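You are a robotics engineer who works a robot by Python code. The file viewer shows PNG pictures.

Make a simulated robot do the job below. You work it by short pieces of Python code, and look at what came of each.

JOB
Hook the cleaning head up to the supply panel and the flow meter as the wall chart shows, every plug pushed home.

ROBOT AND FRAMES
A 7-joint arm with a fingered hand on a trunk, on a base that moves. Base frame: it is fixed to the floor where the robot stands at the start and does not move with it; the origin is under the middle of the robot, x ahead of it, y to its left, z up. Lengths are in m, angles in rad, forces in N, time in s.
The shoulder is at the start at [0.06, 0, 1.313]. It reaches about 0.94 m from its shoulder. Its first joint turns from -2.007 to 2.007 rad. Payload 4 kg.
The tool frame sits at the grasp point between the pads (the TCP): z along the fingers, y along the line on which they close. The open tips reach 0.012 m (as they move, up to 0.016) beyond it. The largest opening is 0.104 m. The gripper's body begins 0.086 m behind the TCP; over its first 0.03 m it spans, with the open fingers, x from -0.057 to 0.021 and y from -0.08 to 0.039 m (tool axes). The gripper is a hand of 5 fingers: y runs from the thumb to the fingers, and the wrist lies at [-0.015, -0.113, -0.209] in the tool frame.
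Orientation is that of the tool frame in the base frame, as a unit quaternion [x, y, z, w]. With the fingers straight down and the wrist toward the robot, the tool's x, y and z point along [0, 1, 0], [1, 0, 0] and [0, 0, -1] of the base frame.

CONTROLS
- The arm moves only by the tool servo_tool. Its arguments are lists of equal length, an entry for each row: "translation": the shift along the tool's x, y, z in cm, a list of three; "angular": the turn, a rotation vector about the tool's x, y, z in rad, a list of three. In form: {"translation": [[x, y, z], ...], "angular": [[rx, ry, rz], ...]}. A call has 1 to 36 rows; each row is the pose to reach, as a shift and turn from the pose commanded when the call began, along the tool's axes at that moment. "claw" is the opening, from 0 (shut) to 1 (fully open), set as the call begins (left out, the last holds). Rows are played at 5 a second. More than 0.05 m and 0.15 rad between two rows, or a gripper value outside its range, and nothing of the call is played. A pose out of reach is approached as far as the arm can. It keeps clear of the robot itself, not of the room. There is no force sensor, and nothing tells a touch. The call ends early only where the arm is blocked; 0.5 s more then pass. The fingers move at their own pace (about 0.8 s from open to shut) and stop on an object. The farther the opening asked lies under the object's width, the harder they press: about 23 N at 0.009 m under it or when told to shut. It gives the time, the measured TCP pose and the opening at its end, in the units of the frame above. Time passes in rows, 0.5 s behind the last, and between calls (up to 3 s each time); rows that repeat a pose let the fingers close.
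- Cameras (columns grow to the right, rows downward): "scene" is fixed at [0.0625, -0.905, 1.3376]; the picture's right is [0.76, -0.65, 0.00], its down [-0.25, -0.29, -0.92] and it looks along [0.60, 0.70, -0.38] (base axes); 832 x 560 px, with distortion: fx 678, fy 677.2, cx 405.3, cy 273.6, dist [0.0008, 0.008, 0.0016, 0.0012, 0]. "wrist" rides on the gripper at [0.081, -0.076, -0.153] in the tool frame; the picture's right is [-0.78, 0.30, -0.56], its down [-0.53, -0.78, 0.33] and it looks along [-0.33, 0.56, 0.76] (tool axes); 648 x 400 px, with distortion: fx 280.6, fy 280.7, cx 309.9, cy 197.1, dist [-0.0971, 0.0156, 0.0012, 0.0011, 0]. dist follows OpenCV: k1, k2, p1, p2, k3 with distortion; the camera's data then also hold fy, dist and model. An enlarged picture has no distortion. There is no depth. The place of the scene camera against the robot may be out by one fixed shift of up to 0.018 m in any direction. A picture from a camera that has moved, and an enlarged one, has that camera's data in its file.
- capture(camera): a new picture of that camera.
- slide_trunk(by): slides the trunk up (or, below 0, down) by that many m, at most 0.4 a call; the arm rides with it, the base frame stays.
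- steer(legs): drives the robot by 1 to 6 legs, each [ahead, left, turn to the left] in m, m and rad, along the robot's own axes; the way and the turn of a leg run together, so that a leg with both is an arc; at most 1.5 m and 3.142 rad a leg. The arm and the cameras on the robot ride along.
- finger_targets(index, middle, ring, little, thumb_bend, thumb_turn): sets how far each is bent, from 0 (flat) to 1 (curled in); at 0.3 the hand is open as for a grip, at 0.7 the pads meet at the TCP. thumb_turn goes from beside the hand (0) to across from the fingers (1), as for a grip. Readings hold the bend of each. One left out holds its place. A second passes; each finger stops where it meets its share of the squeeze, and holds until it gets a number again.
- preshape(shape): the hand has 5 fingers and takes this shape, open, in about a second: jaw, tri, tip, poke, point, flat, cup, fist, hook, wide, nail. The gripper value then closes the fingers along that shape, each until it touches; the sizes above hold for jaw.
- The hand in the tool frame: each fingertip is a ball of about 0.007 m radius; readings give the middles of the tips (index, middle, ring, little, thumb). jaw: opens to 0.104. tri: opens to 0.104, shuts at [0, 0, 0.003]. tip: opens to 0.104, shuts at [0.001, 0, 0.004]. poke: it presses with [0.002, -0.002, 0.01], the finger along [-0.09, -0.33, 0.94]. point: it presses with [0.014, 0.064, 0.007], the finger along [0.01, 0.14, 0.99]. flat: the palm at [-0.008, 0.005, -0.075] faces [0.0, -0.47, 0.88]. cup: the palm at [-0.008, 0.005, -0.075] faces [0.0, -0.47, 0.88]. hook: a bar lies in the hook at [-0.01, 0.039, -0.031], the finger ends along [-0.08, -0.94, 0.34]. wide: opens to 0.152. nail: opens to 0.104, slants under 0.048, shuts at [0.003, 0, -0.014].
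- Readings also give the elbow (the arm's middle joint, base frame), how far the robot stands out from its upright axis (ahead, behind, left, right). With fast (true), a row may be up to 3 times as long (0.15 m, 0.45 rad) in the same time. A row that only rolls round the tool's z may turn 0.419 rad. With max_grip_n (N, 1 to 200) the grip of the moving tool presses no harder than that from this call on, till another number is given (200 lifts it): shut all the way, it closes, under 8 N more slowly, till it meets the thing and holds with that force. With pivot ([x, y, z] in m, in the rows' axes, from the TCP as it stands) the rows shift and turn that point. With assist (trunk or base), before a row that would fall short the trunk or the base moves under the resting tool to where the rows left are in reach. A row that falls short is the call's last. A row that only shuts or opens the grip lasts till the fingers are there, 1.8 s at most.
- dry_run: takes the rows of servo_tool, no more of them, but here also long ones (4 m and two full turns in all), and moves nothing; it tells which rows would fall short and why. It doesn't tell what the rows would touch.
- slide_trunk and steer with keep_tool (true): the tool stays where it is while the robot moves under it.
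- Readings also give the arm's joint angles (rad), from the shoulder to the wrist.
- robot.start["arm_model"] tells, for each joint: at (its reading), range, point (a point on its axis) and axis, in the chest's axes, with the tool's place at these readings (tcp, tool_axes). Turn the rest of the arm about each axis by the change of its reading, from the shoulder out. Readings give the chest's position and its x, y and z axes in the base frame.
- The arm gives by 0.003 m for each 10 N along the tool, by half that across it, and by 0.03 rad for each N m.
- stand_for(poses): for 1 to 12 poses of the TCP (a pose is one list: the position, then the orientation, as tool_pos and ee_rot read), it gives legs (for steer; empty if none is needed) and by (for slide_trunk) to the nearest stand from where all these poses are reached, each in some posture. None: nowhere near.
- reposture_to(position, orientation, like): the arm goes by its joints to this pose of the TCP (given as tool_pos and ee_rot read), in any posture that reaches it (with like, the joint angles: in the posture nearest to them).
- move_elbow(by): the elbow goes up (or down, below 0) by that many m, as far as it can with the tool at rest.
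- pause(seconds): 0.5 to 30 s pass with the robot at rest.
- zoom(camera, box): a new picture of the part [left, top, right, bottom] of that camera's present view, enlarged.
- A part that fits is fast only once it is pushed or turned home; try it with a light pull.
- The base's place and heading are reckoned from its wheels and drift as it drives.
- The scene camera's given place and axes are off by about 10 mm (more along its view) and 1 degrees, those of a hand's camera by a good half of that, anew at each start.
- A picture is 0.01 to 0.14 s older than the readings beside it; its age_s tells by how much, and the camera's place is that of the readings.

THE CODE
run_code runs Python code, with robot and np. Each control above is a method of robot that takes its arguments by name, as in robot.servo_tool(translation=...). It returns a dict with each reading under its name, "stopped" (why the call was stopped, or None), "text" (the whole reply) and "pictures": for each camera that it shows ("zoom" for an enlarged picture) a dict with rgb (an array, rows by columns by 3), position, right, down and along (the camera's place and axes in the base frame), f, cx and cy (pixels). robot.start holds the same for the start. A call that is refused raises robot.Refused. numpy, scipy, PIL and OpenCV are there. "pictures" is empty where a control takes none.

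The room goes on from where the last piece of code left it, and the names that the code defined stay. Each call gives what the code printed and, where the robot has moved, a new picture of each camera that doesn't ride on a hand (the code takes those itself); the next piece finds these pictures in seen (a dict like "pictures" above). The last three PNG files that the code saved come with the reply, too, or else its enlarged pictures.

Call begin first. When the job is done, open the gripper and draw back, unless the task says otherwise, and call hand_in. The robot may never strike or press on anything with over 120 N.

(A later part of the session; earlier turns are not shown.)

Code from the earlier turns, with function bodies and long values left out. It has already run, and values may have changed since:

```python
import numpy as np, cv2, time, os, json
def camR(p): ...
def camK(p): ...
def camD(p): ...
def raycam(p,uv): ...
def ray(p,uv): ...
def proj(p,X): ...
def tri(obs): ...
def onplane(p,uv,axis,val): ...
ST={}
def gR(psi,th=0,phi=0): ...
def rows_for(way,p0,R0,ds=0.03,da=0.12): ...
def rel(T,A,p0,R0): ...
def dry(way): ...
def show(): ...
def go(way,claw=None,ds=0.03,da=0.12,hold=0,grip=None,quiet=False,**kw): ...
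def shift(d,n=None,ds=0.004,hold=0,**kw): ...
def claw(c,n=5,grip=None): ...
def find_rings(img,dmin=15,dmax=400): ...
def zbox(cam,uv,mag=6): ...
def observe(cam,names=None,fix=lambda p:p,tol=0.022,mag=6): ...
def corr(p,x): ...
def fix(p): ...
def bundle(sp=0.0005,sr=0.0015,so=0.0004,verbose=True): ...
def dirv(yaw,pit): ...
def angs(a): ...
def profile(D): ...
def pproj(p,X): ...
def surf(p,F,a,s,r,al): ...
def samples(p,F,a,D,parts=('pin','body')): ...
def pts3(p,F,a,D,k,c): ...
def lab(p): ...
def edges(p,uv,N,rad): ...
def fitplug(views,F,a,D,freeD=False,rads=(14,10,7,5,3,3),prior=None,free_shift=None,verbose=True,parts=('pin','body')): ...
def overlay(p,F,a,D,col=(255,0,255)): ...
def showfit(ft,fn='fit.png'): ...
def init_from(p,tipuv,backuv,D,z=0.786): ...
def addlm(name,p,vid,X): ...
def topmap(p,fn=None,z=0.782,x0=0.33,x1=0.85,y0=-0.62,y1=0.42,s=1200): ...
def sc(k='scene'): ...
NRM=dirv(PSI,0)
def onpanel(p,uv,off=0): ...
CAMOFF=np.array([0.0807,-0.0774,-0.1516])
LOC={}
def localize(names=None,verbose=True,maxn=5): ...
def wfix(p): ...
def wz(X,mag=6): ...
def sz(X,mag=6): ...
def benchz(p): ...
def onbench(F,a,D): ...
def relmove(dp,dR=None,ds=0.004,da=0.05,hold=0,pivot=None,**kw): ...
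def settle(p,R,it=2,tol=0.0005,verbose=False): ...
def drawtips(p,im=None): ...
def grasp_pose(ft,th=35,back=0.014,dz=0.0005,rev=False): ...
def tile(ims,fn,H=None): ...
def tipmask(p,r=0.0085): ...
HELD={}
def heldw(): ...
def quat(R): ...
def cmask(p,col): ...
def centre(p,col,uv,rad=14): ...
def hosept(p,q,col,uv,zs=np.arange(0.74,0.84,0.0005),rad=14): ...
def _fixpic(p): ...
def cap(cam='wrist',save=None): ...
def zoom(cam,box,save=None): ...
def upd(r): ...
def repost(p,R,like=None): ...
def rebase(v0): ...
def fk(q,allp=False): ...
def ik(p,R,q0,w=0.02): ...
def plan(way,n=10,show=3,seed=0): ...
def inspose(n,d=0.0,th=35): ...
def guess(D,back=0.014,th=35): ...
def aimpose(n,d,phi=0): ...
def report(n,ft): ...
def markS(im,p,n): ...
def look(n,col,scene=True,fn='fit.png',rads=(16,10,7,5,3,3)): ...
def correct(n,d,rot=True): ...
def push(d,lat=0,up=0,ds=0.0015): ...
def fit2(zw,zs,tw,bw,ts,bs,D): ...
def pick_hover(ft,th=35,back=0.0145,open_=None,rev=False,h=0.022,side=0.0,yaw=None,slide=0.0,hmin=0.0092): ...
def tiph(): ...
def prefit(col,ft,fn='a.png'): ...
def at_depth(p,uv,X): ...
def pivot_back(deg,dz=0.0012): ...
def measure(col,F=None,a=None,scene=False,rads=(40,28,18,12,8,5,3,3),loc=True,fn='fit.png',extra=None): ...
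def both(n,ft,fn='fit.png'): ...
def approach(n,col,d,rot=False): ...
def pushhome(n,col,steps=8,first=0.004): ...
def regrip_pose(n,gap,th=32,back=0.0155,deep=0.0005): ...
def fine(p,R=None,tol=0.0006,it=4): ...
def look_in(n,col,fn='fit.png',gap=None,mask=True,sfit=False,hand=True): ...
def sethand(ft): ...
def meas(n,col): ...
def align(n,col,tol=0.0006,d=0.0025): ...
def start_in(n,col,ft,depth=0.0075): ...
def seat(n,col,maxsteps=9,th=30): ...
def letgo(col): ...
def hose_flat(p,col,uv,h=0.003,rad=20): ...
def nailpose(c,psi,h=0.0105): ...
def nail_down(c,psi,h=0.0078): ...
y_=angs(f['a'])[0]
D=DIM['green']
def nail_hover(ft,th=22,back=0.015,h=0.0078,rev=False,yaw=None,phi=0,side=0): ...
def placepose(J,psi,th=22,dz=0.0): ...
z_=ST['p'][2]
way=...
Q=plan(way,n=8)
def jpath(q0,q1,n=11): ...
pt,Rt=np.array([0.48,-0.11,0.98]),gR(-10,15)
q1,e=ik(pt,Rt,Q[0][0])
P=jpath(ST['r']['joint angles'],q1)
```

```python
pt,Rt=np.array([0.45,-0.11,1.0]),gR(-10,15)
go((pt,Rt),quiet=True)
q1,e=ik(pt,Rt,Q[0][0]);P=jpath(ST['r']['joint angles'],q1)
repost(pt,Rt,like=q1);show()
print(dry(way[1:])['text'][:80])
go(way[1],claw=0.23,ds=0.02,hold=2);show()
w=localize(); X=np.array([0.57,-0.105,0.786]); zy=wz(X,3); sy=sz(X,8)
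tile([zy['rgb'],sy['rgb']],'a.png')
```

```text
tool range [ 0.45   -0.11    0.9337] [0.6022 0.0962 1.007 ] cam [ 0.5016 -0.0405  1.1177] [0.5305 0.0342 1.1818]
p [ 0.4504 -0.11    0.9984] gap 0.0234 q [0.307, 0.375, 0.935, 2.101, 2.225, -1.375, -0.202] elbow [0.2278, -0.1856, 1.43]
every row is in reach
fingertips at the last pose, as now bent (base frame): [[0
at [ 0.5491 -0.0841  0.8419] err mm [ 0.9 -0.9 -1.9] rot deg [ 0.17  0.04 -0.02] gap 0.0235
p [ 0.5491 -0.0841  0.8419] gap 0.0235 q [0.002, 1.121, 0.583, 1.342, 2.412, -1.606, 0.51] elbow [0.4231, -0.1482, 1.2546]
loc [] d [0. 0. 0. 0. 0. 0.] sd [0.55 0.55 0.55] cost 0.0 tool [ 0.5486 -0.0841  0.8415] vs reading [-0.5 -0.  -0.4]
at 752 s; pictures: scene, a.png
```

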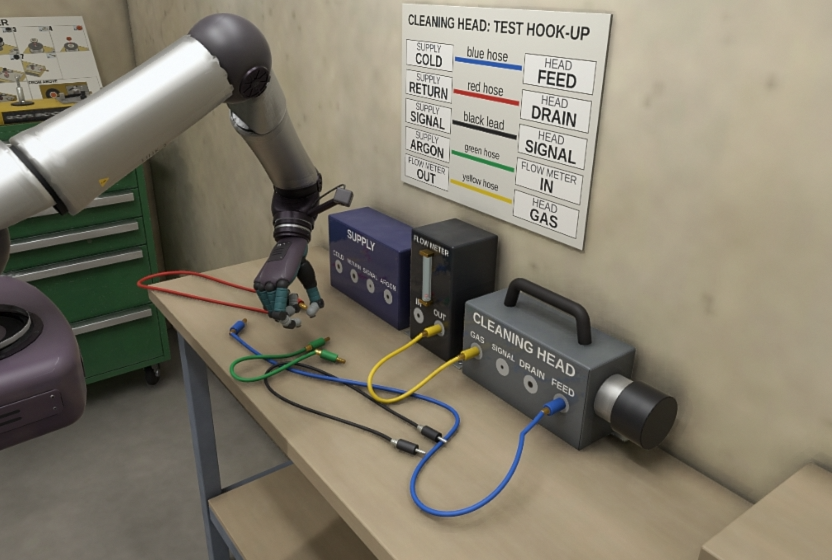

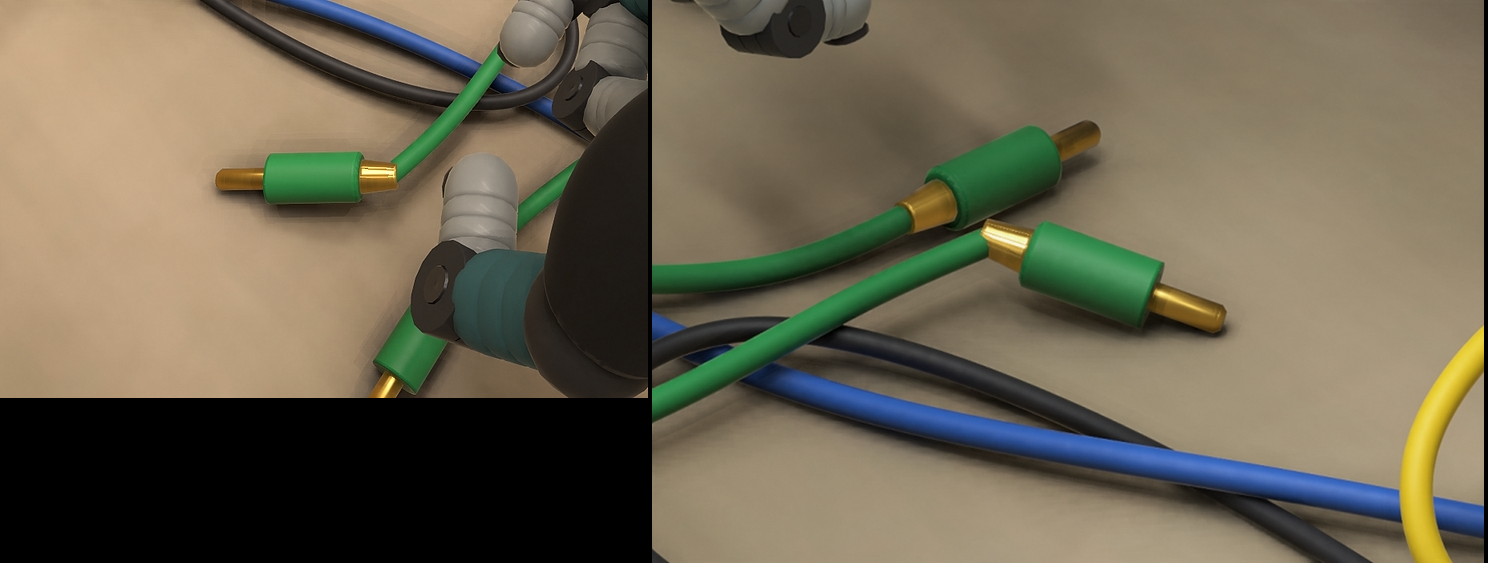

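```python
f2=fit2(zy,sy,(216,180),(396,176),(1222-652,320),(985-652,236),D)
for uv in [(330,70),(400,92),(470,102)]:
    X=hosept(zy,sy,'black',uv,zs=np.arange(0.775,0.80,0.0005),rad=8);y_=angs(f2['a'])[0]
    print(X,'along %.1f right %.1f'%((X-f2['F'])@dirv(y_,0)*1e3,(X-f2['F'])@dirv(y_-90,0)*1e3))
for uv in [(440,132),(475,88)]:
    X=hosept(zy,sy,'green',uv,zs=np.arange(0.775,0.81,0.0005),rad=10)
    print(X,'along %.1f right %.1f'%((X-f2['F'])@dirv(y_,0)*1e3,(X-f2['F'])@dirv(y_-90,0)*1e3))
```

```text
tri [ 0.4  0.  50.4]
F [ 0.58   -0.1202  0.7856] yaw,pitch [-50.  -16.3] D [ 6.9    26.      2.9199 15.1   ] inl [(0, 'pin', 43, 43), (0, 'body', 115, 115), (1, 'pin', 41, 48), (1, 'body', 120, 131)] sd [0.06 0.07 0.08 0.07 0.07] shifts [ 0.09 -0.07 -0.01 -0.09  0.07  0.01]
[ 0.5428 -0.1336  0.783 ] along -13.8 right 37.1
[ 0.5341 -0.1125  0.785 ] along -35.4 right 30.3
Traceback (most recent call last):
  File "code132", line 3, in <module>
    X=hosept(zy,sy,'black',uv,zs=np.arange(0.775,0.80,0.0005),rad=8);y_=angs(f2['a'])[0]
ValueError: cannot reshape array of size 1 into shape (1,2)
at 752 s; pictures: none, as the robot has not moved
```

```python
p,R=nail_hover(f2,th=15,back=0.014,h=0.0105)
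f=prefit('green',f2);print(angs(f['a']),f['F'])
```

```text
hover err [-0.3  1.6 -9.2]
low err [ 0.4 -1.5 -7.5]
tip heights [ 9.4 11.1] err [-1.1 -0.4  0.3] gap 0.0238
in hand: F [16.  -1.2 -7.7] lean 17.8 side -1.4 s=-14.6 below pads 2.0 y -0.8 gap 0.0238
(np.float64(-48.66975864139049), np.float64(-2.62984656471828)) [ 0.5829 -0.121   0.7859]
at 757 s; pictures: scene, a.png
```

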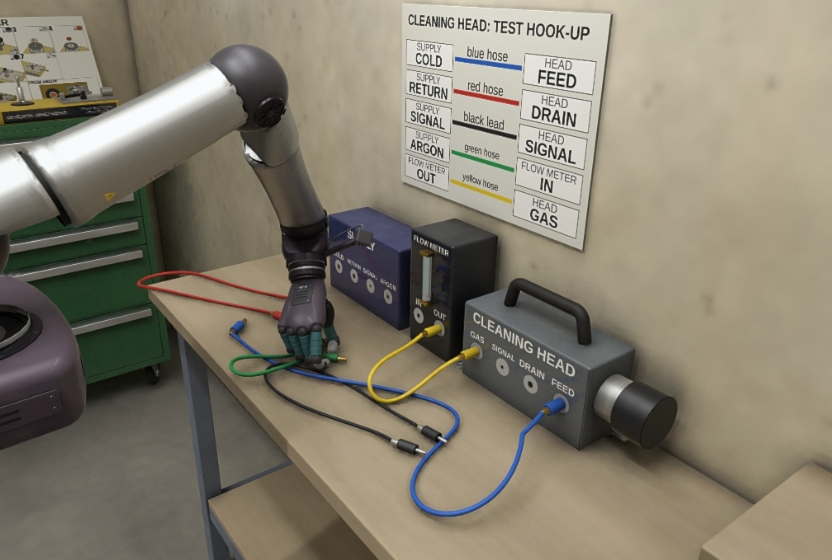

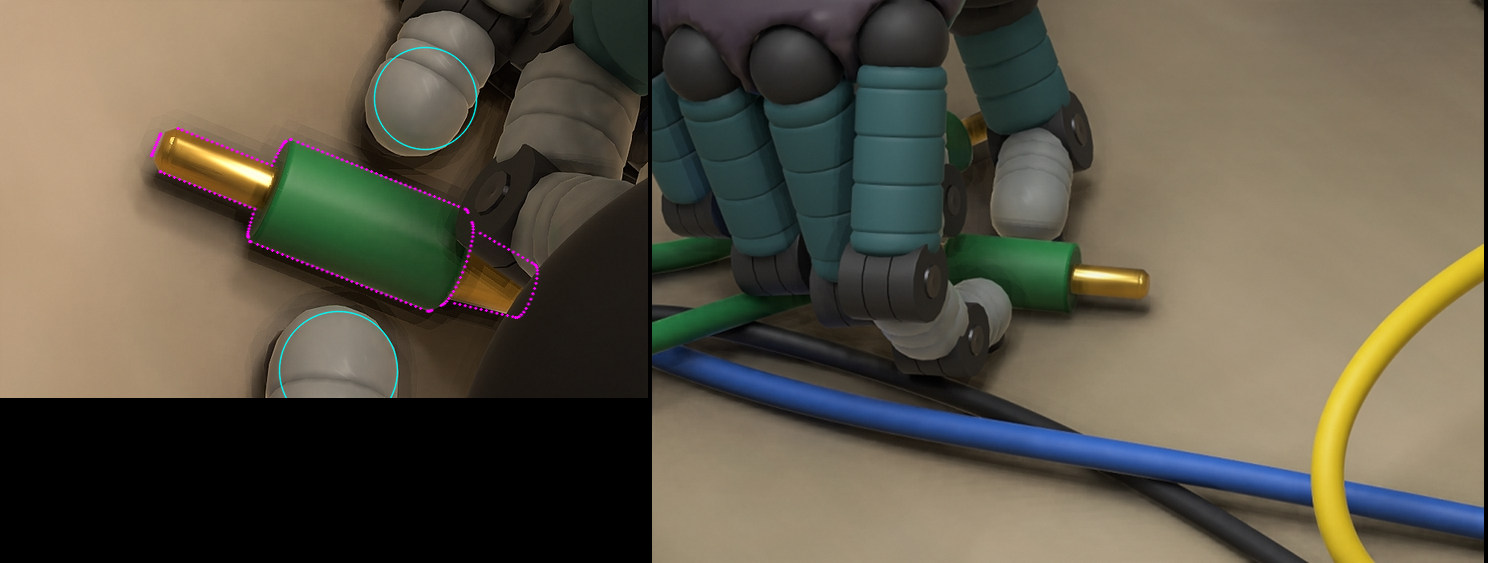

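```python
relmove([0,0,-0.0012],hold=1)
claw(0,n=8,grip=5)
relmove([0,0,0.012],hold=2,max_grip_n=12)
ft=measure('green',extra=[sz(heldw()[0],8)['rgb']]);print(ST['r']['fingertips'])
```

```text
gap 0.0082 tips [[0.0027, 0.0109, -0.0135], [-0.0081, -0.0033, -0.0563], [0.0025, -0.0138, -0.0147]] p [ 0.5741 -0.1107  0.7743]
inl 0.55 in hand: F [15.1 -2.9 -5.9] lean 16.3 side -4.3 s=-14.3 below pads 4.2 y -1.9 gap 0.0066
[[0.0036, 0.0084, -0.0123], [-0.0084, -0.0015, -0.0583], [-0.0252, -0.003, -0.0652], [-0.0376, -0.0059, -0.0707], [0.002, -0.0126, -0.0143]]
at 762 s; pictures: scene, fit.png
```

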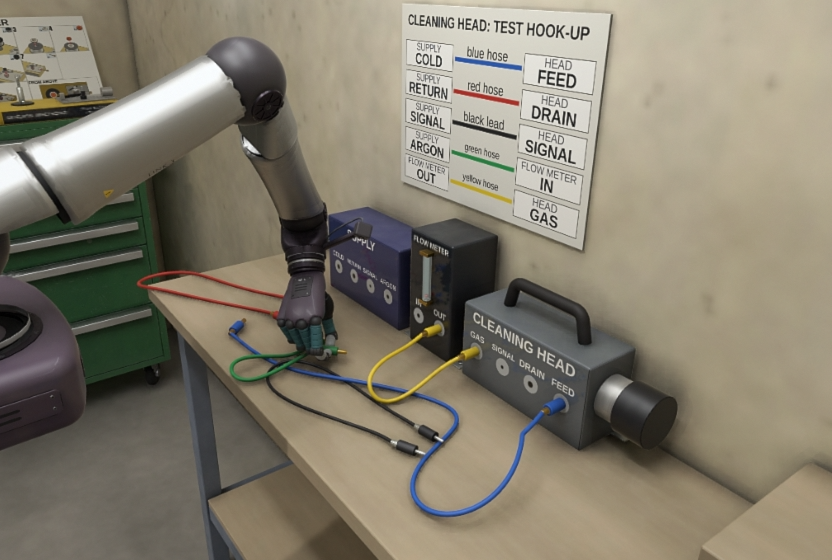

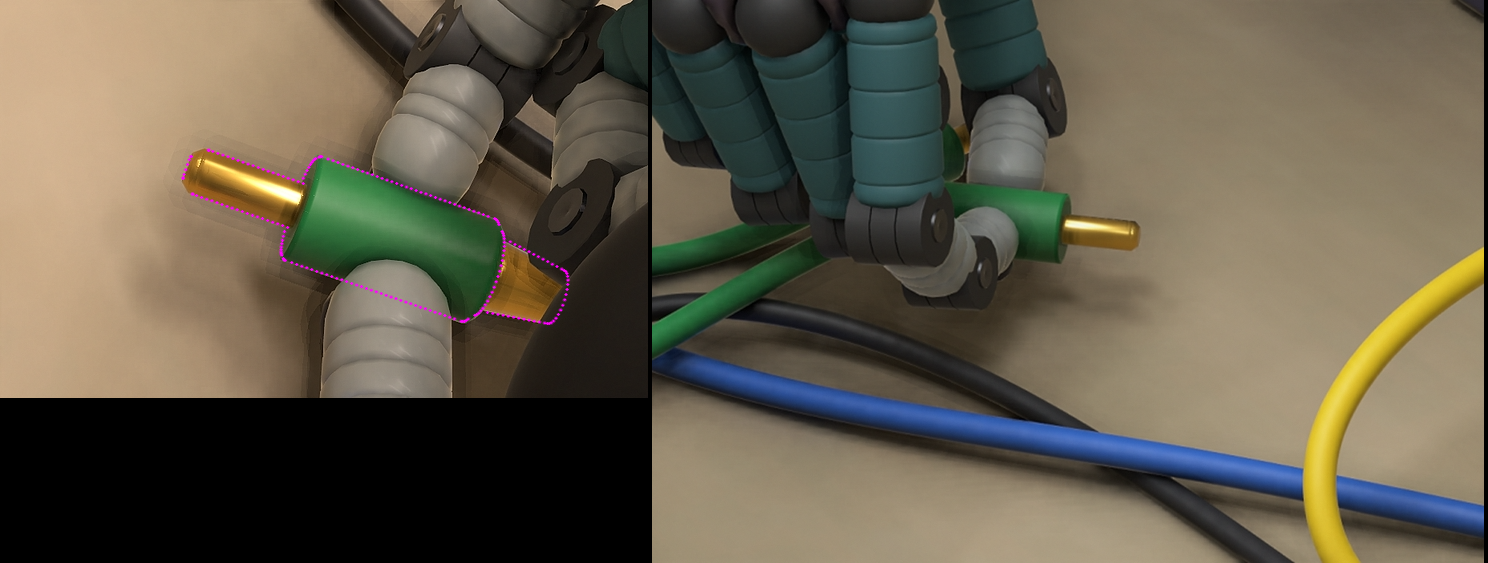

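```python
way=[placepose((0.585,-0.118),-25,th=16,dz=0.012),placepose((0.612,-0.135),-4,th=16,dz=0.010)]
go(way,ds=0.006,da=0.06,hold=2)
ft=measure('green',fn=None)
p,R=placepose((0.612,-0.135),-4,th=16,dz=0.0005);print(p-LOC['tp']);relmove(p-LOC['tp'],ds=0.003,hold=2)
localize(verbose=False,maxn=3);print(tiph())
X=heldw()[0];tile([wz(X,2)['rgb'],sz(X,5)['rgb']],'a.png')
```

```text
at [ 0.6333 -0.1371  0.7846] err mm [1.7 0.3 0.9] rot deg [ 0.02 -0.02 -0.05] gap 0.0065
inl 0.54 in hand: F [15.3 -3.3 -6.2] lean 18.1 side -3.7 s=-14.6 below pads 3.4 y -2.4 gap 0.0065
[ 0.0005 -0.0006 -0.01  ]
[ 9.8 11.3]
at 767 s; pictures: scene, a.png
```

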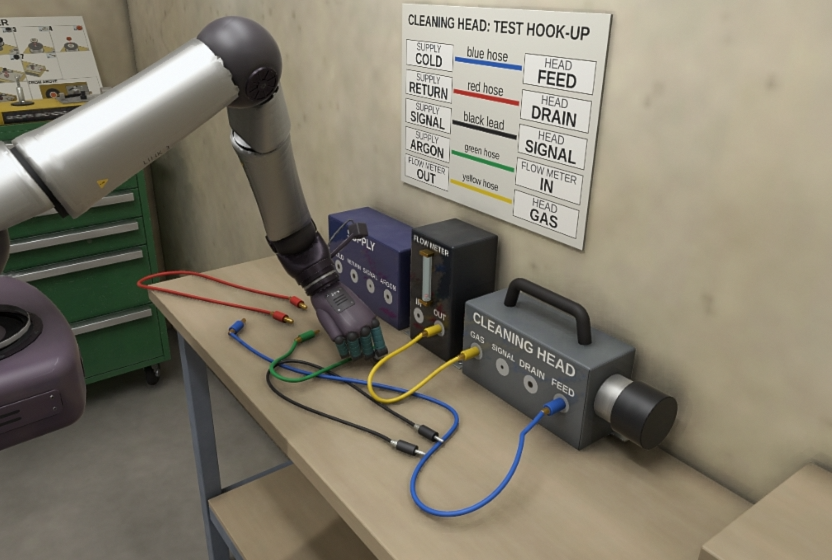

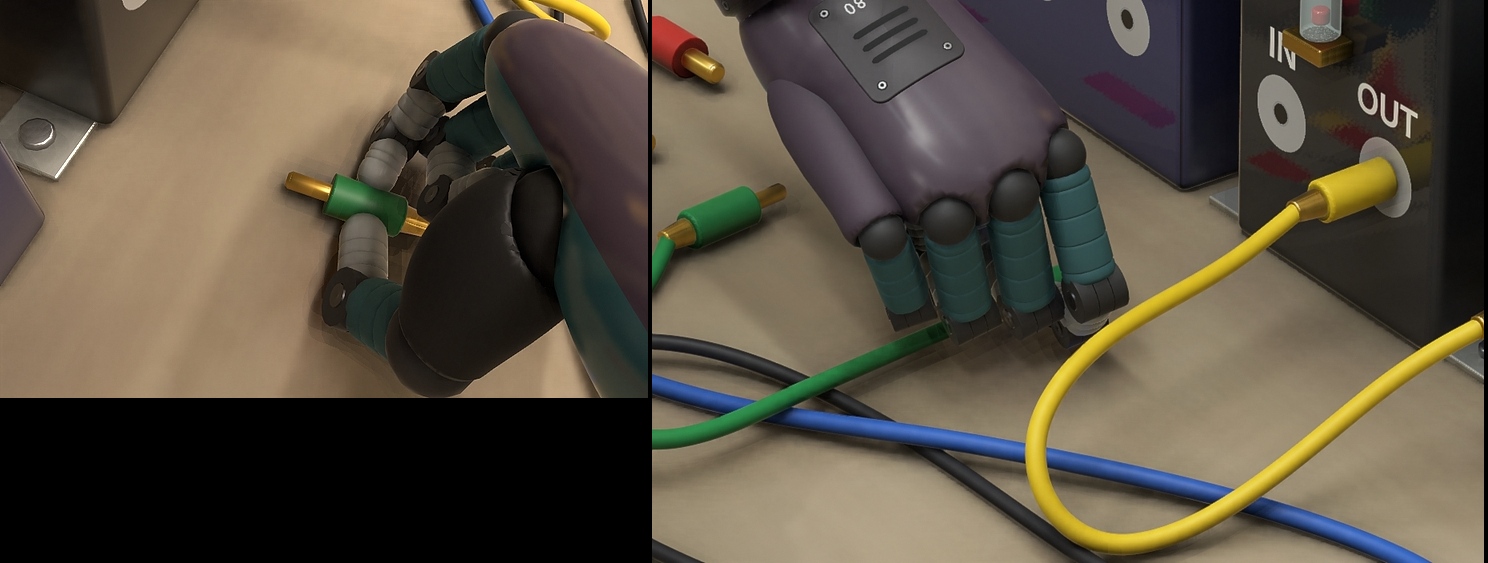

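```python
F,a=heldw()
claw(0.22,n=5);localize(verbose=False,maxn=3)
f=prefit('green',dict(F=F,a=a));print(f['F'],angs(f['a']),f['inl'])
def nail_here(ft,th=24,back=0.0155,h=0.0072):
    y,pit=angs(ft['a']);R=gR(y,th);t=np.array(ST['r']['fingertips']);m=(t[0]+t[4])/2
    c=ft['F']-ft['a']*back;c[2]=benchz(c)+h;p=c-R@m
    relmove(p+[0,0,0.005]-LOC['tp'],R@LOC['tR'].T,hold=2,ds=0.003);localize(verbose=False,maxn=3)
    e=p-LOC['tp'];relmove(e*[0.6,0.6,1],ds=0.003,hold=2);localize(verbose=False,maxn=3);print('tip heights',tiph(),'err',np.round((p-LOC['tp'])*1e3,1))
if f['inl']>0.6:
    nail_here(f);f=prefit('green',f);print(f['F'],angs(f['a']),f['inl'])
```

```text
gap 0.0238 tips [[0.0037, 0.019, -0.0141], [-0.0083, -0.0043, -0.0481], [0.0016, -0.0193, -0.0143]] p [ 0.6353 -0.137   0.7764]
in hand: F [13.2 -5.1 -6.3] lean 24.8 side -1.9 s=-12.9 below pads 2.6 y -4.6 gap 0.0238
[ 0.6459 -0.1334  0.7851] (np.float64(-2.029215807687), np.float64(-8.925506650968025)) 0.7692307692307693
tip heights [9.1 8.4] err [-1.   0.7 -1.6]
in hand: F [15.3 -3.8 -6.2] lean 28.7 side 3.8 s=-14.5 below pads 0.8 y -4.8 gap 0.0238
[ 0.6465 -0.1303  0.7853] (np.float64(-5.829424028853904), np.float64(-4.345044676958472)) 0.8022598870056498
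at 771 s; pictures: scene, a.png
```

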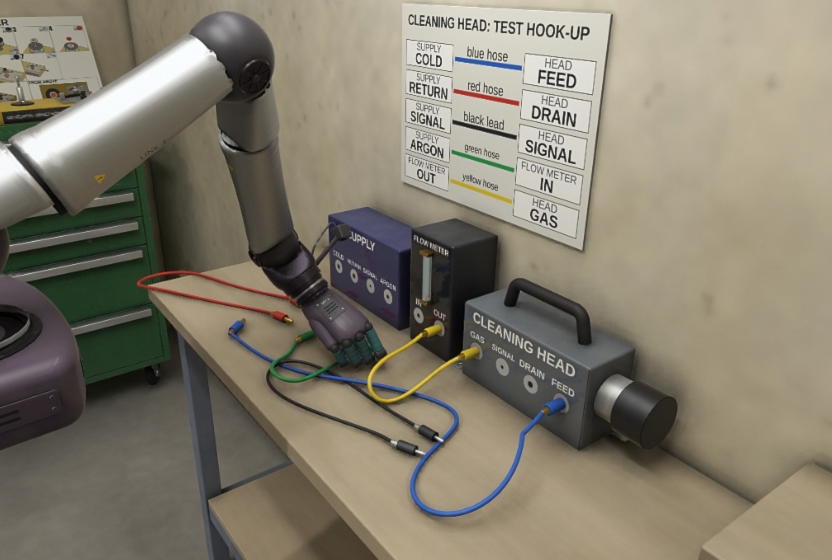

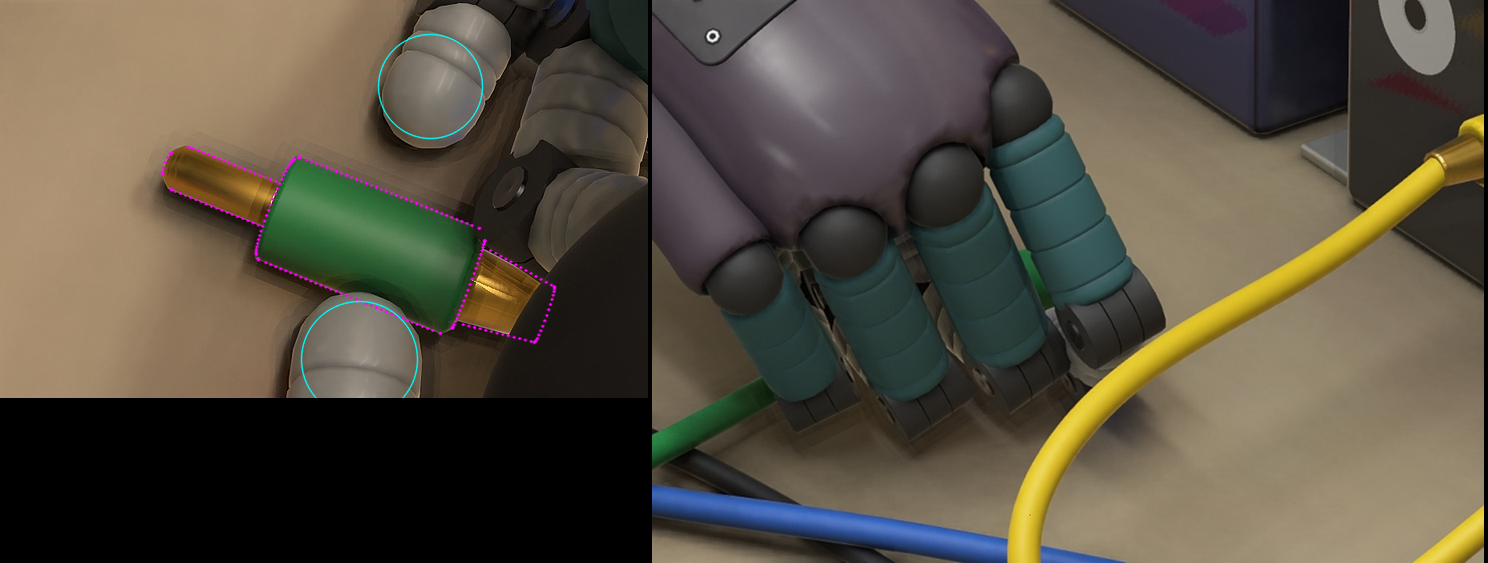

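```python
claw(0,n=8,grip=5)
relmove([0,0,0.010],hold=2,max_grip_n=12)
ft=measure('green',extra=[sz(heldw()[0],8)['rgb']],fn='a.png');print(ST['r']['fingertips'])
if HELD['off']<0.0025 and ft['inl']>0.45:
    pa,Ra=aimpose('IN',0.016)
    way=[(pa-NRM*0.015-[0,0,0.008],Ra),(pa,Ra)]
    print(pa,dry(way)['text'][:60])
    go(way,ds=0.007,da=0.06,hold=2);show()
    ft=meas('IN','green');both('IN',ft)
```

```text
gap 0.0082 tips [[0.0038, 0.009, -0.0136], [-0.0079, -0.0039, -0.0555], [0.0038, -0.0156, -0.0144]] p [ 0.6359 -0.1328  0.7733]
inl 0.66 in hand: F [15.  -1.5 -5.4] lean 29.9 side 3.7 s=-14.8 below pads 1.3 y -2.5 gap 0.0072
[[0.0033, 0.0099, -0.0128], [-0.0074, -0.0024, -0.0582], [-0.0243, -0.0039, -0.0652], [-0.0372, -0.0051, -0.0697], [0.0032, -0.0134, -0.0148]]
[ 0.6765 -0.1576  0.821 ] every row is in reach
fingertips at the last pose, as now be
at [ 0.6785 -0.1577  0.8236] err mm [-2.   0.1 -2.6] rot deg [ 0.22  0.08 -0.05] gap 0.0073
p [ 0.6785 -0.1577  0.8236] gap 0.0073 q [0.08, 1.021, 0.417, 1.662, 1.491, -1.028, 0.045] elbow [0.4063, -0.1707, 1.289]
inl 0.65 in hand: F [15.3 -1.6 -5.8] lean 27.2 side 3.0 s=-14.8 below pads 1.6 y -2.4 gap 0.0073
IN: tip 16.46 mm short, left 0.58 up 3.30 | axis at face left 0.81 up 4.11 | yaw 0.8 pitch 2.8 | body gap 31.54
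at 776 s; pictures: scene, a.png, fit.png
```

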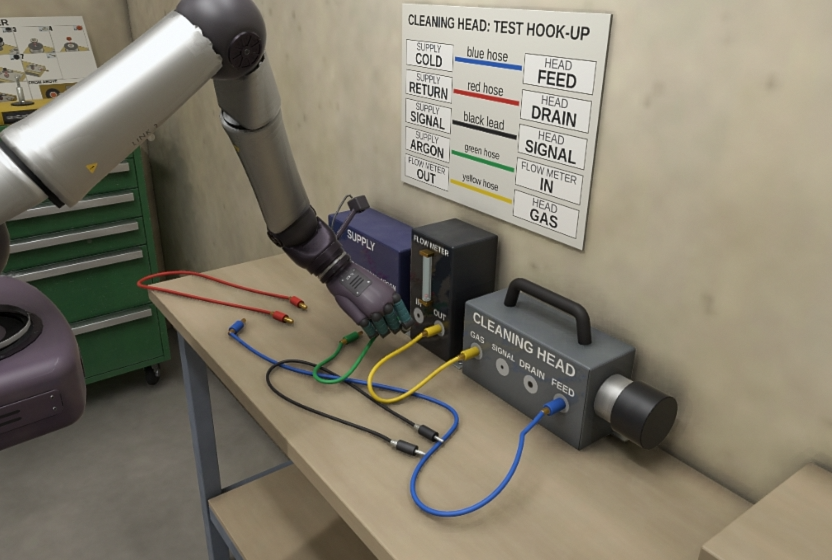

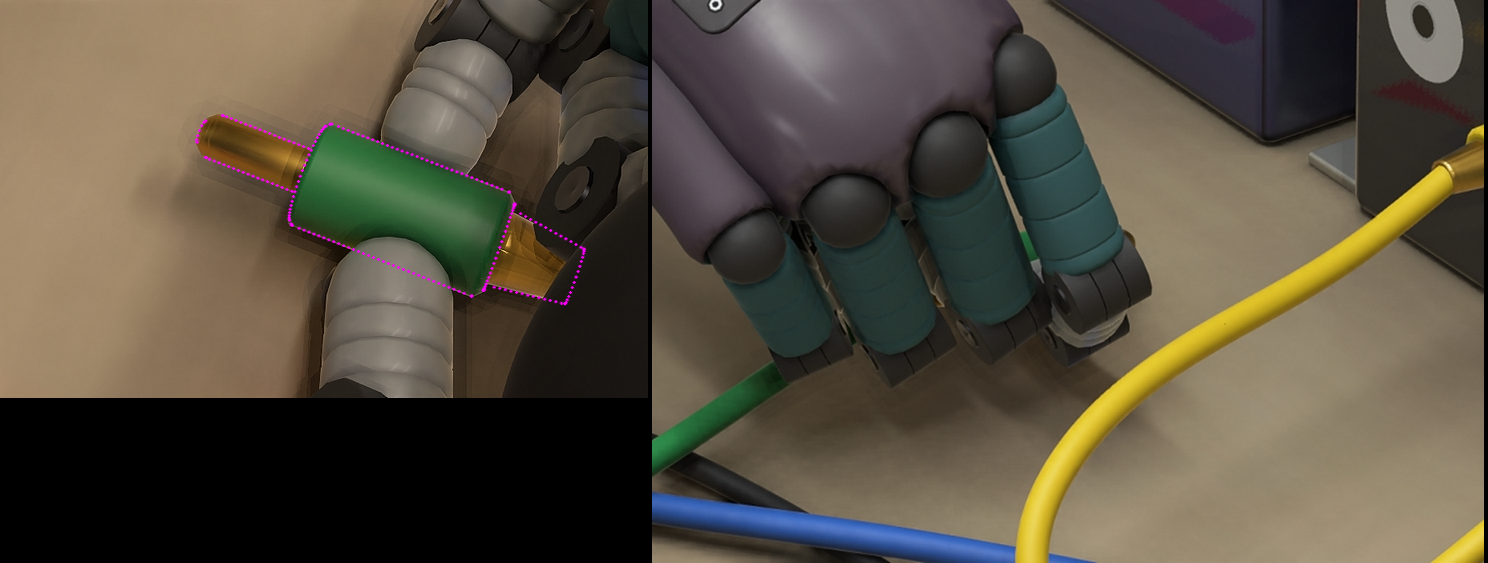

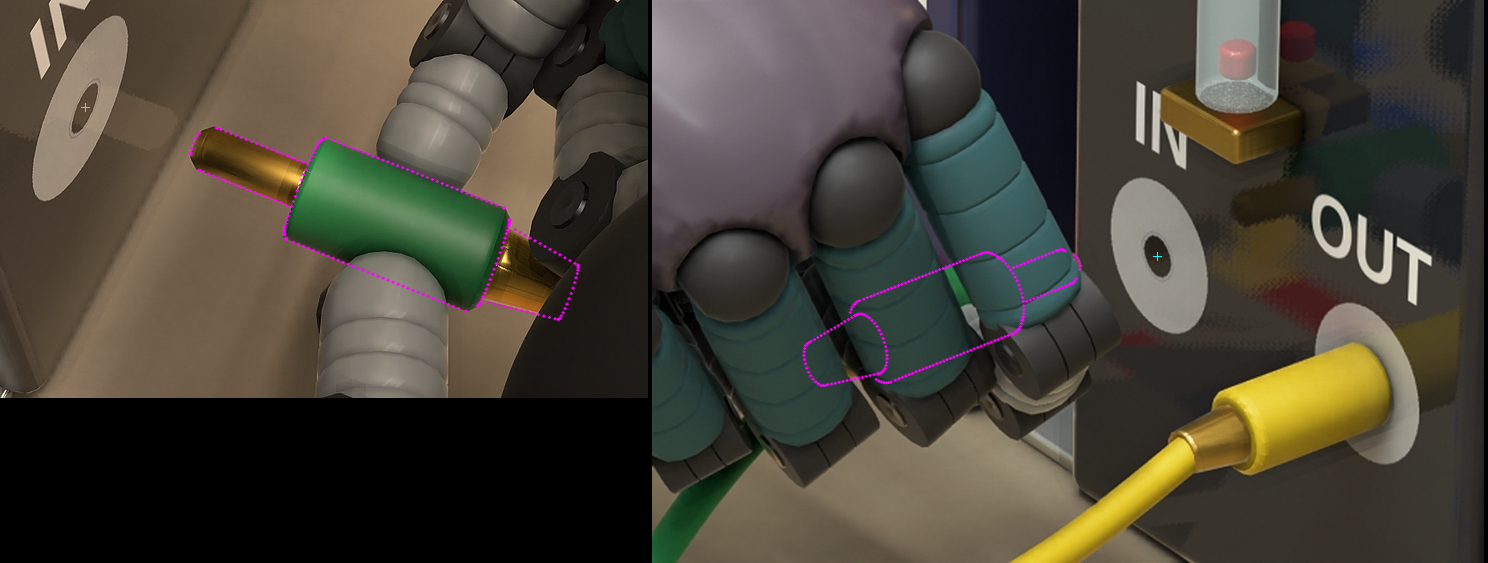

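```python
ft=align('IN','green',tol=0.0005)
push(ft['e'][0]+0.003,lat=-ft['e'][1]*0.3,up=-ft['e'][2]*0.3)
ft=meas('IN','green');both('IN',ft);w=cap('wrist','w.png')
```

```text
inl 0.65 in hand: F [15.3 -1.6 -5.8] lean 27.1 side 3.0 s=-14.8 below pads 1.6 y -2.4 gap 0.0073
IN: tip 16.46 mm short, left 0.58 up 3.31 | axis at face left 0.81 up 4.12 | yaw 0.8 pitch 2.8 | body gap 31.54
inl 0.66 in hand: F [15.2 -1.6 -5.7] lean 26.8 side 2.8 s=-14.8 below pads 1.8 y -2.3 gap 0.0073
IN: tip 7.79 mm short, left 0.01 up -0.90 | axis at face left -0.00 up -0.86 | yaw -0.0 pitch 0.3 | body gap 22.89
inl 0.63 in hand: F [15.1 -1.5 -5.6] lean 26.8 side 2.8 s=-14.8 below pads 1.9 y -2.2 gap 0.0073
IN: tip 2.34 mm short, left -0.34 up -1.08 | axis at face left -0.34 up -1.07 | yaw 0.0 pitch 0.2 | body gap 17.44
inl 0.63 in hand: F [15.1 -1.5 -5.6] lean 26.7 side 2.8 s=-14.8 below pads 1.9 y -2.2 gap 0.0073
IN: tip 2.37 mm short, left -0.46 up -1.11 | axis at face left -0.46 up -1.09 | yaw 0.0 pitch 0.4 | body gap 17.46
inl 0.63 in hand: F [15.2 -1.6 -5.8] lean 26.3 side 2.6 s=-14.8 below pads 1.8 y -2.3 gap 0.0073
IN: tip 2.33 mm short, left 1.02 up 0.48 | axis at face left 1.03 up 0.51 | yaw 0.3 pitch 0.7 | body gap 17.43
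inl 0.64 in hand: F [15.2 -1.5 -5.7] lean 26.5 side 2.7 s=-14.8 below pads 1.9 y -2.2 gap 0.0073
IN: tip 2.57 mm short, left -0.46 up 0.74 | axis at face left -0.46 up 0.77 | yaw 0.1 pitch 0.6 | body gap 17.67
inl 0.64 in hand: F [15.2 -1.5 -5.7] lean 26.4 side 2.7 s=-14.8 below pads 1.9 y -2.2 gap 0.0073
IN: tip 2.58 mm short, left -0.39 up 0.81 | axis at face left -0.39 up 0.84 | yaw 0.1 pitch 0.7 | body gap 17.67
inl 0.65 in hand: F [15.2 -1.6 -5.7] lean 26.4 side 2.5 s=-14.8 below pads 1.9 y -2.2 gap 0.0073
IN: tip 2.46 mm short, left 1.01 up -0.05 | axis at face left 1.03 up -0.02 | yaw 0.3 pitch 0.8 | body gap 17.56
inl 0.65 in hand: F [15.2 -1.6 -5.7] lean 26.4 side 2.6 s=-14.8 below pads 1.9 y -2.2 gap 0.0073
IN: tip 2.81 mm short, left -0.01 up -0.03 | axis at face left -0.00 up -0.00 | yaw 0.2 pitch 0.6 | body gap 17.91
Traceback (most recent call last):
  File "code138", line 1, in <module>
    ft=align('IN','green',tol=0.0005)
SystemExit: not aligned
at 783 s; pictures: scene, fit.png
```

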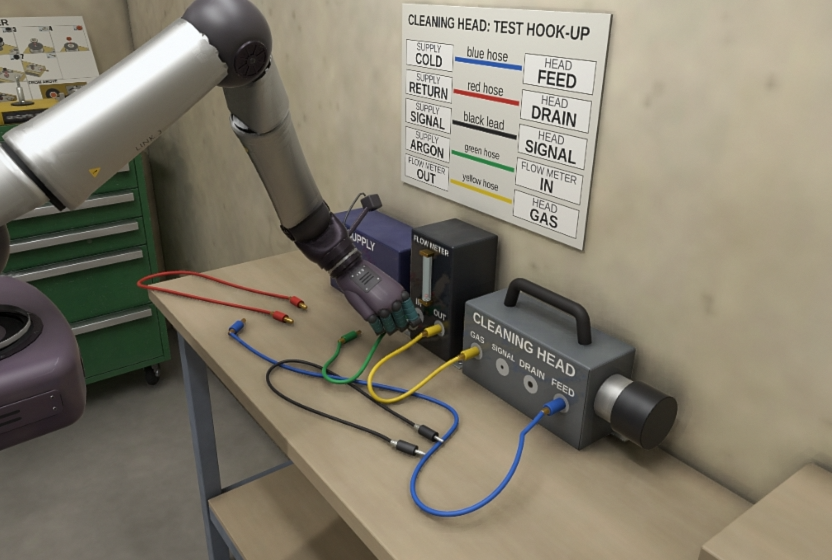

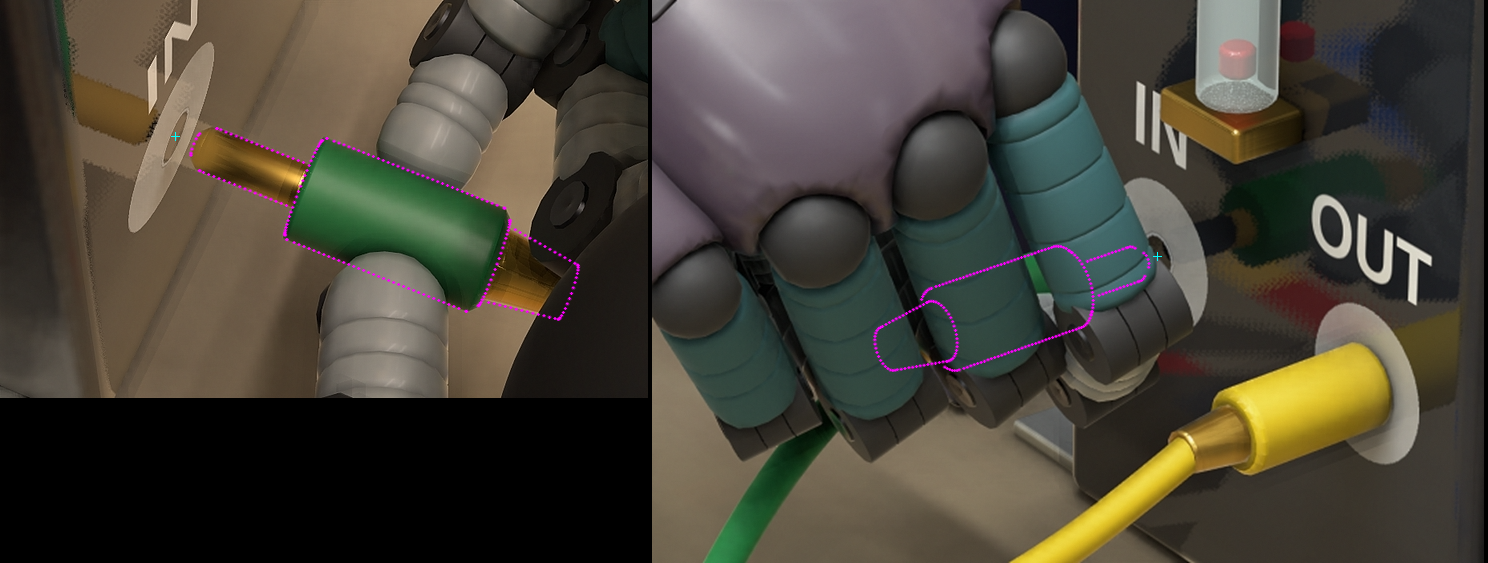

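```python
push(0.0058)
ft=meas('IN','green');both('IN',ft)
```

```text
inl 0.61 in hand: F [15.1 -2.  -6. ] lean 25.6 side 1.2 s=-14.6 below pads 1.8 y -2.3 gap 0.0073
IN: tip -3.32 mm short, left -0.37 up -0.15 | axis at face left -0.47 up -0.24 | yaw 1.6 pitch 1.6 | body gap 11.77
at 784 s; pictures: scene, fit.png
```

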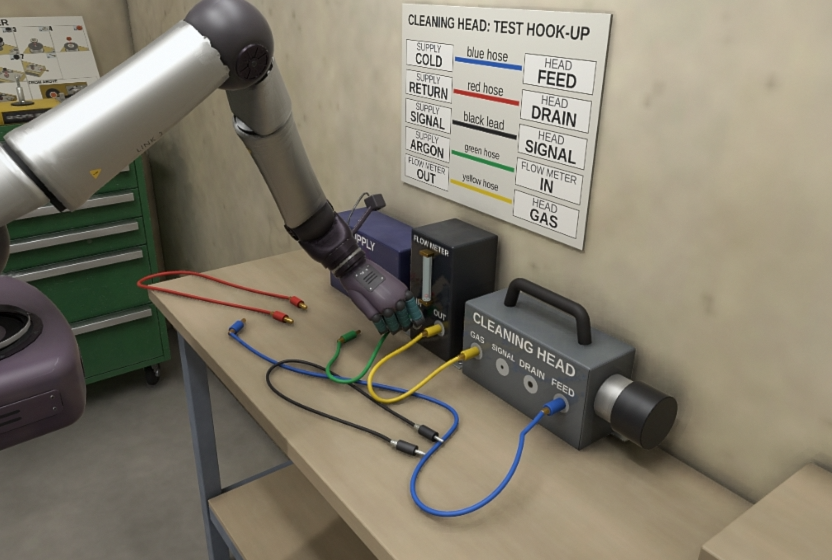

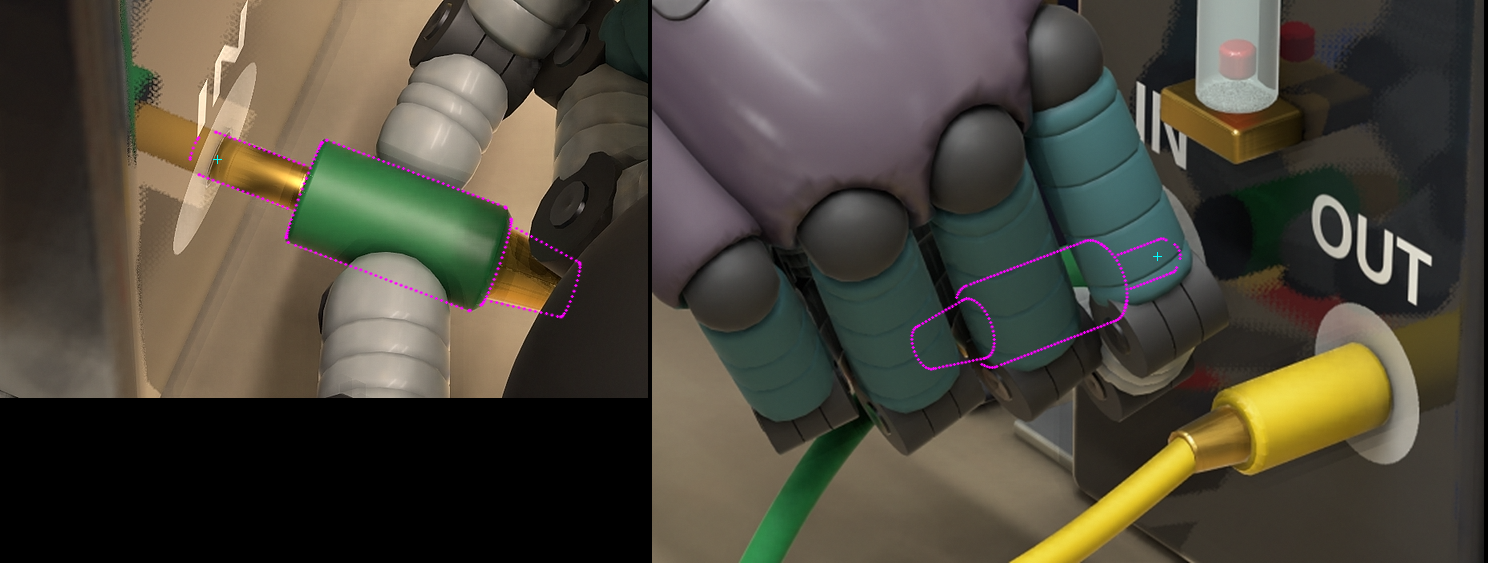

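```python
push(0.003,up=-0.0002,lat=-0.0002);ft=look_in('IN','green',gap=0.009,fn=None)
push(0.003);ft=look_in('IN','green',gap=0.007)
w=cap('wrist','w.png')
```

```text
in hand: F [14.8 -2.5 -7.4] lean 25.0 side -1.2 s=-13.8 below pads 0.9 y -2.2 gap 0.0074
IN: tip -4.86 mm short, left -0.43 up 0.10 | axis at face left -0.77 up -0.08 | yaw 4.0 pitch 2.1 | body gap 10.19
   inl 0.48 tool depth -19.9 left -4.5 up -13.7 tips [[0.0034, 0.0095, -0.0129], [0.0022, -0.0139, -0.0149]]
in hand: F [14.4 -3.4 -7.7] lean 25.3 side -3.0 s=-13.4 below pads 0.7 y -2.7 gap 0.0077
IN: tip -5.05 mm short, left 0.33 up 0.06 | axis at face left -0.18 up -0.11 | yaw 5.7 pitch 1.8 | body gap 9.97
   inl 0.33 tool depth -19.1 left -4.9 up -13.9 tips [[0.0052, 0.0096, -0.0132], [0.001, -0.0135, -0.0159]]
at 786 s; pictures: scene, fit.png, w.png
```

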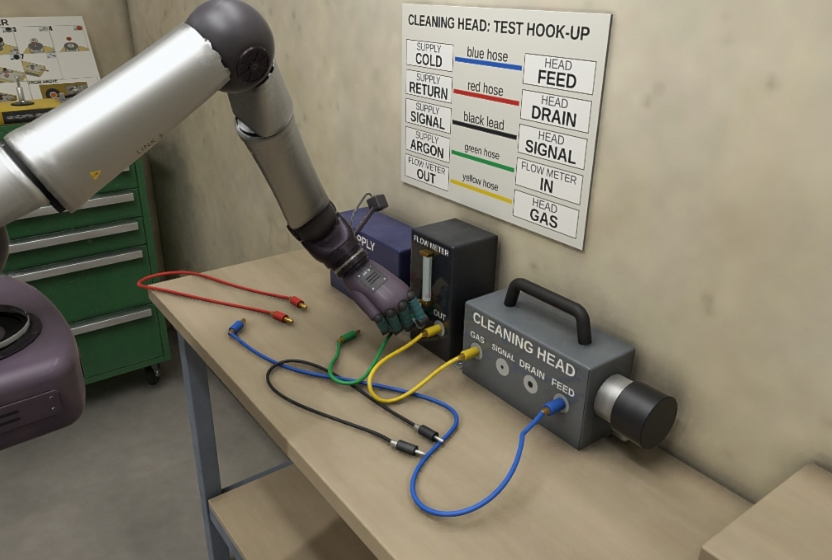

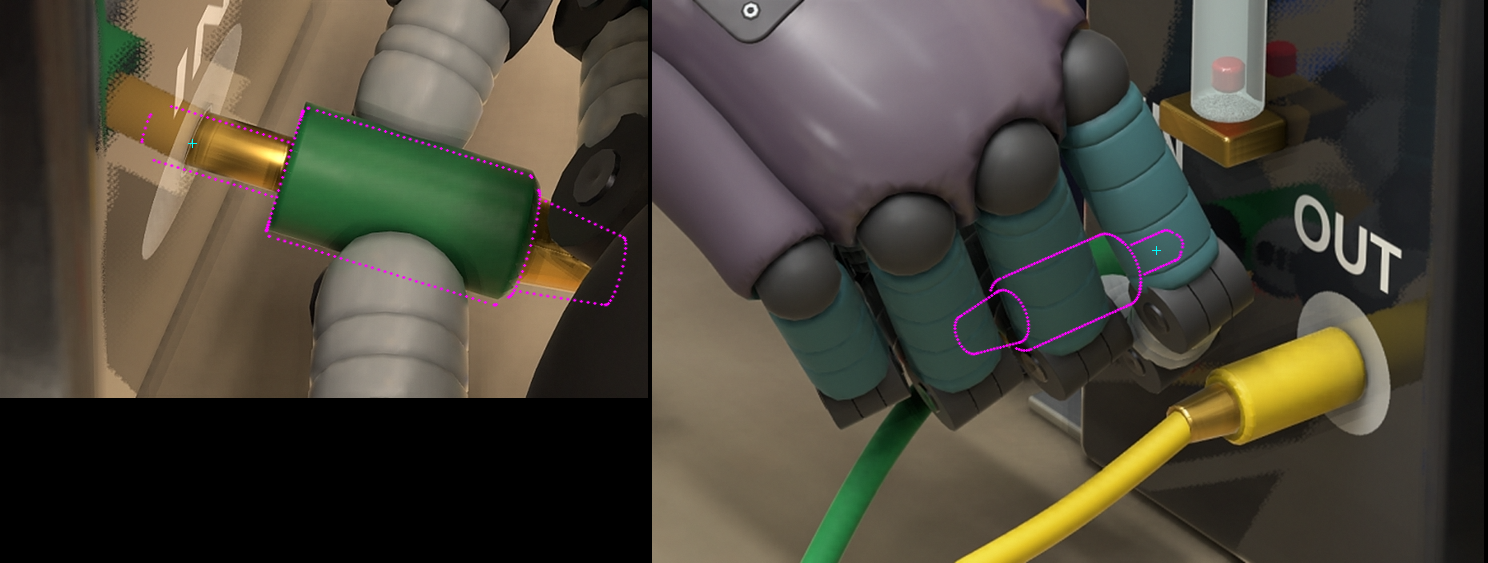

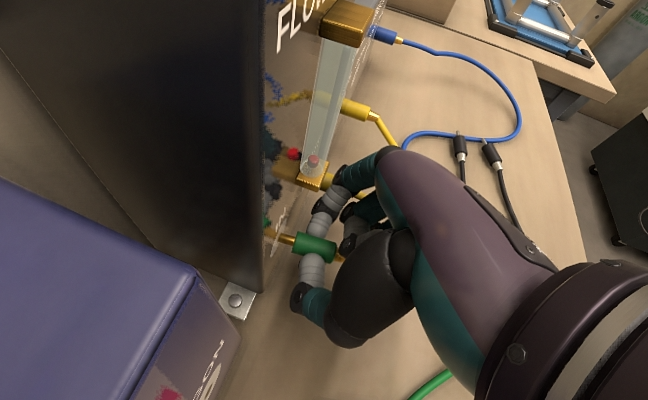

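```python
push(-0.002,lat=0.002);ft=look_in('IN','green',gap=0.010,fn=None)
ft=meas('IN','green');both('IN',ft)
```

```text
in hand: F [16.3 -2.  -7.6] lean 23.7 side 1.7 s=-14.9 below pads 0.3 y -2.4 gap 0.0069
IN: tip -7.53 mm short, left -0.22 up 0.19 | axis at face left -0.34 up -0.25 | yaw 0.9 pitch 3.3 | body gap 7.55
   inl 0.48 tool depth -18.5 left -2.9 up -14.9 tips [[0.0052, 0.0096, -0.0132], [0.0033, -0.0134, -0.0149]]
inl 0.66 in hand: F [16.2 -1.8 -7.3] lean 22.6 side 1.0 s=-15.0 below pads 1.0 y -2.1 gap 0.0069
IN: tip -7.78 mm short, left -1.20 up -0.39 | axis at face left -1.36 up -1.00 | yaw 1.2 pitch 4.5 | body gap 7.27
at 787 s; pictures: scene, fit.png
```

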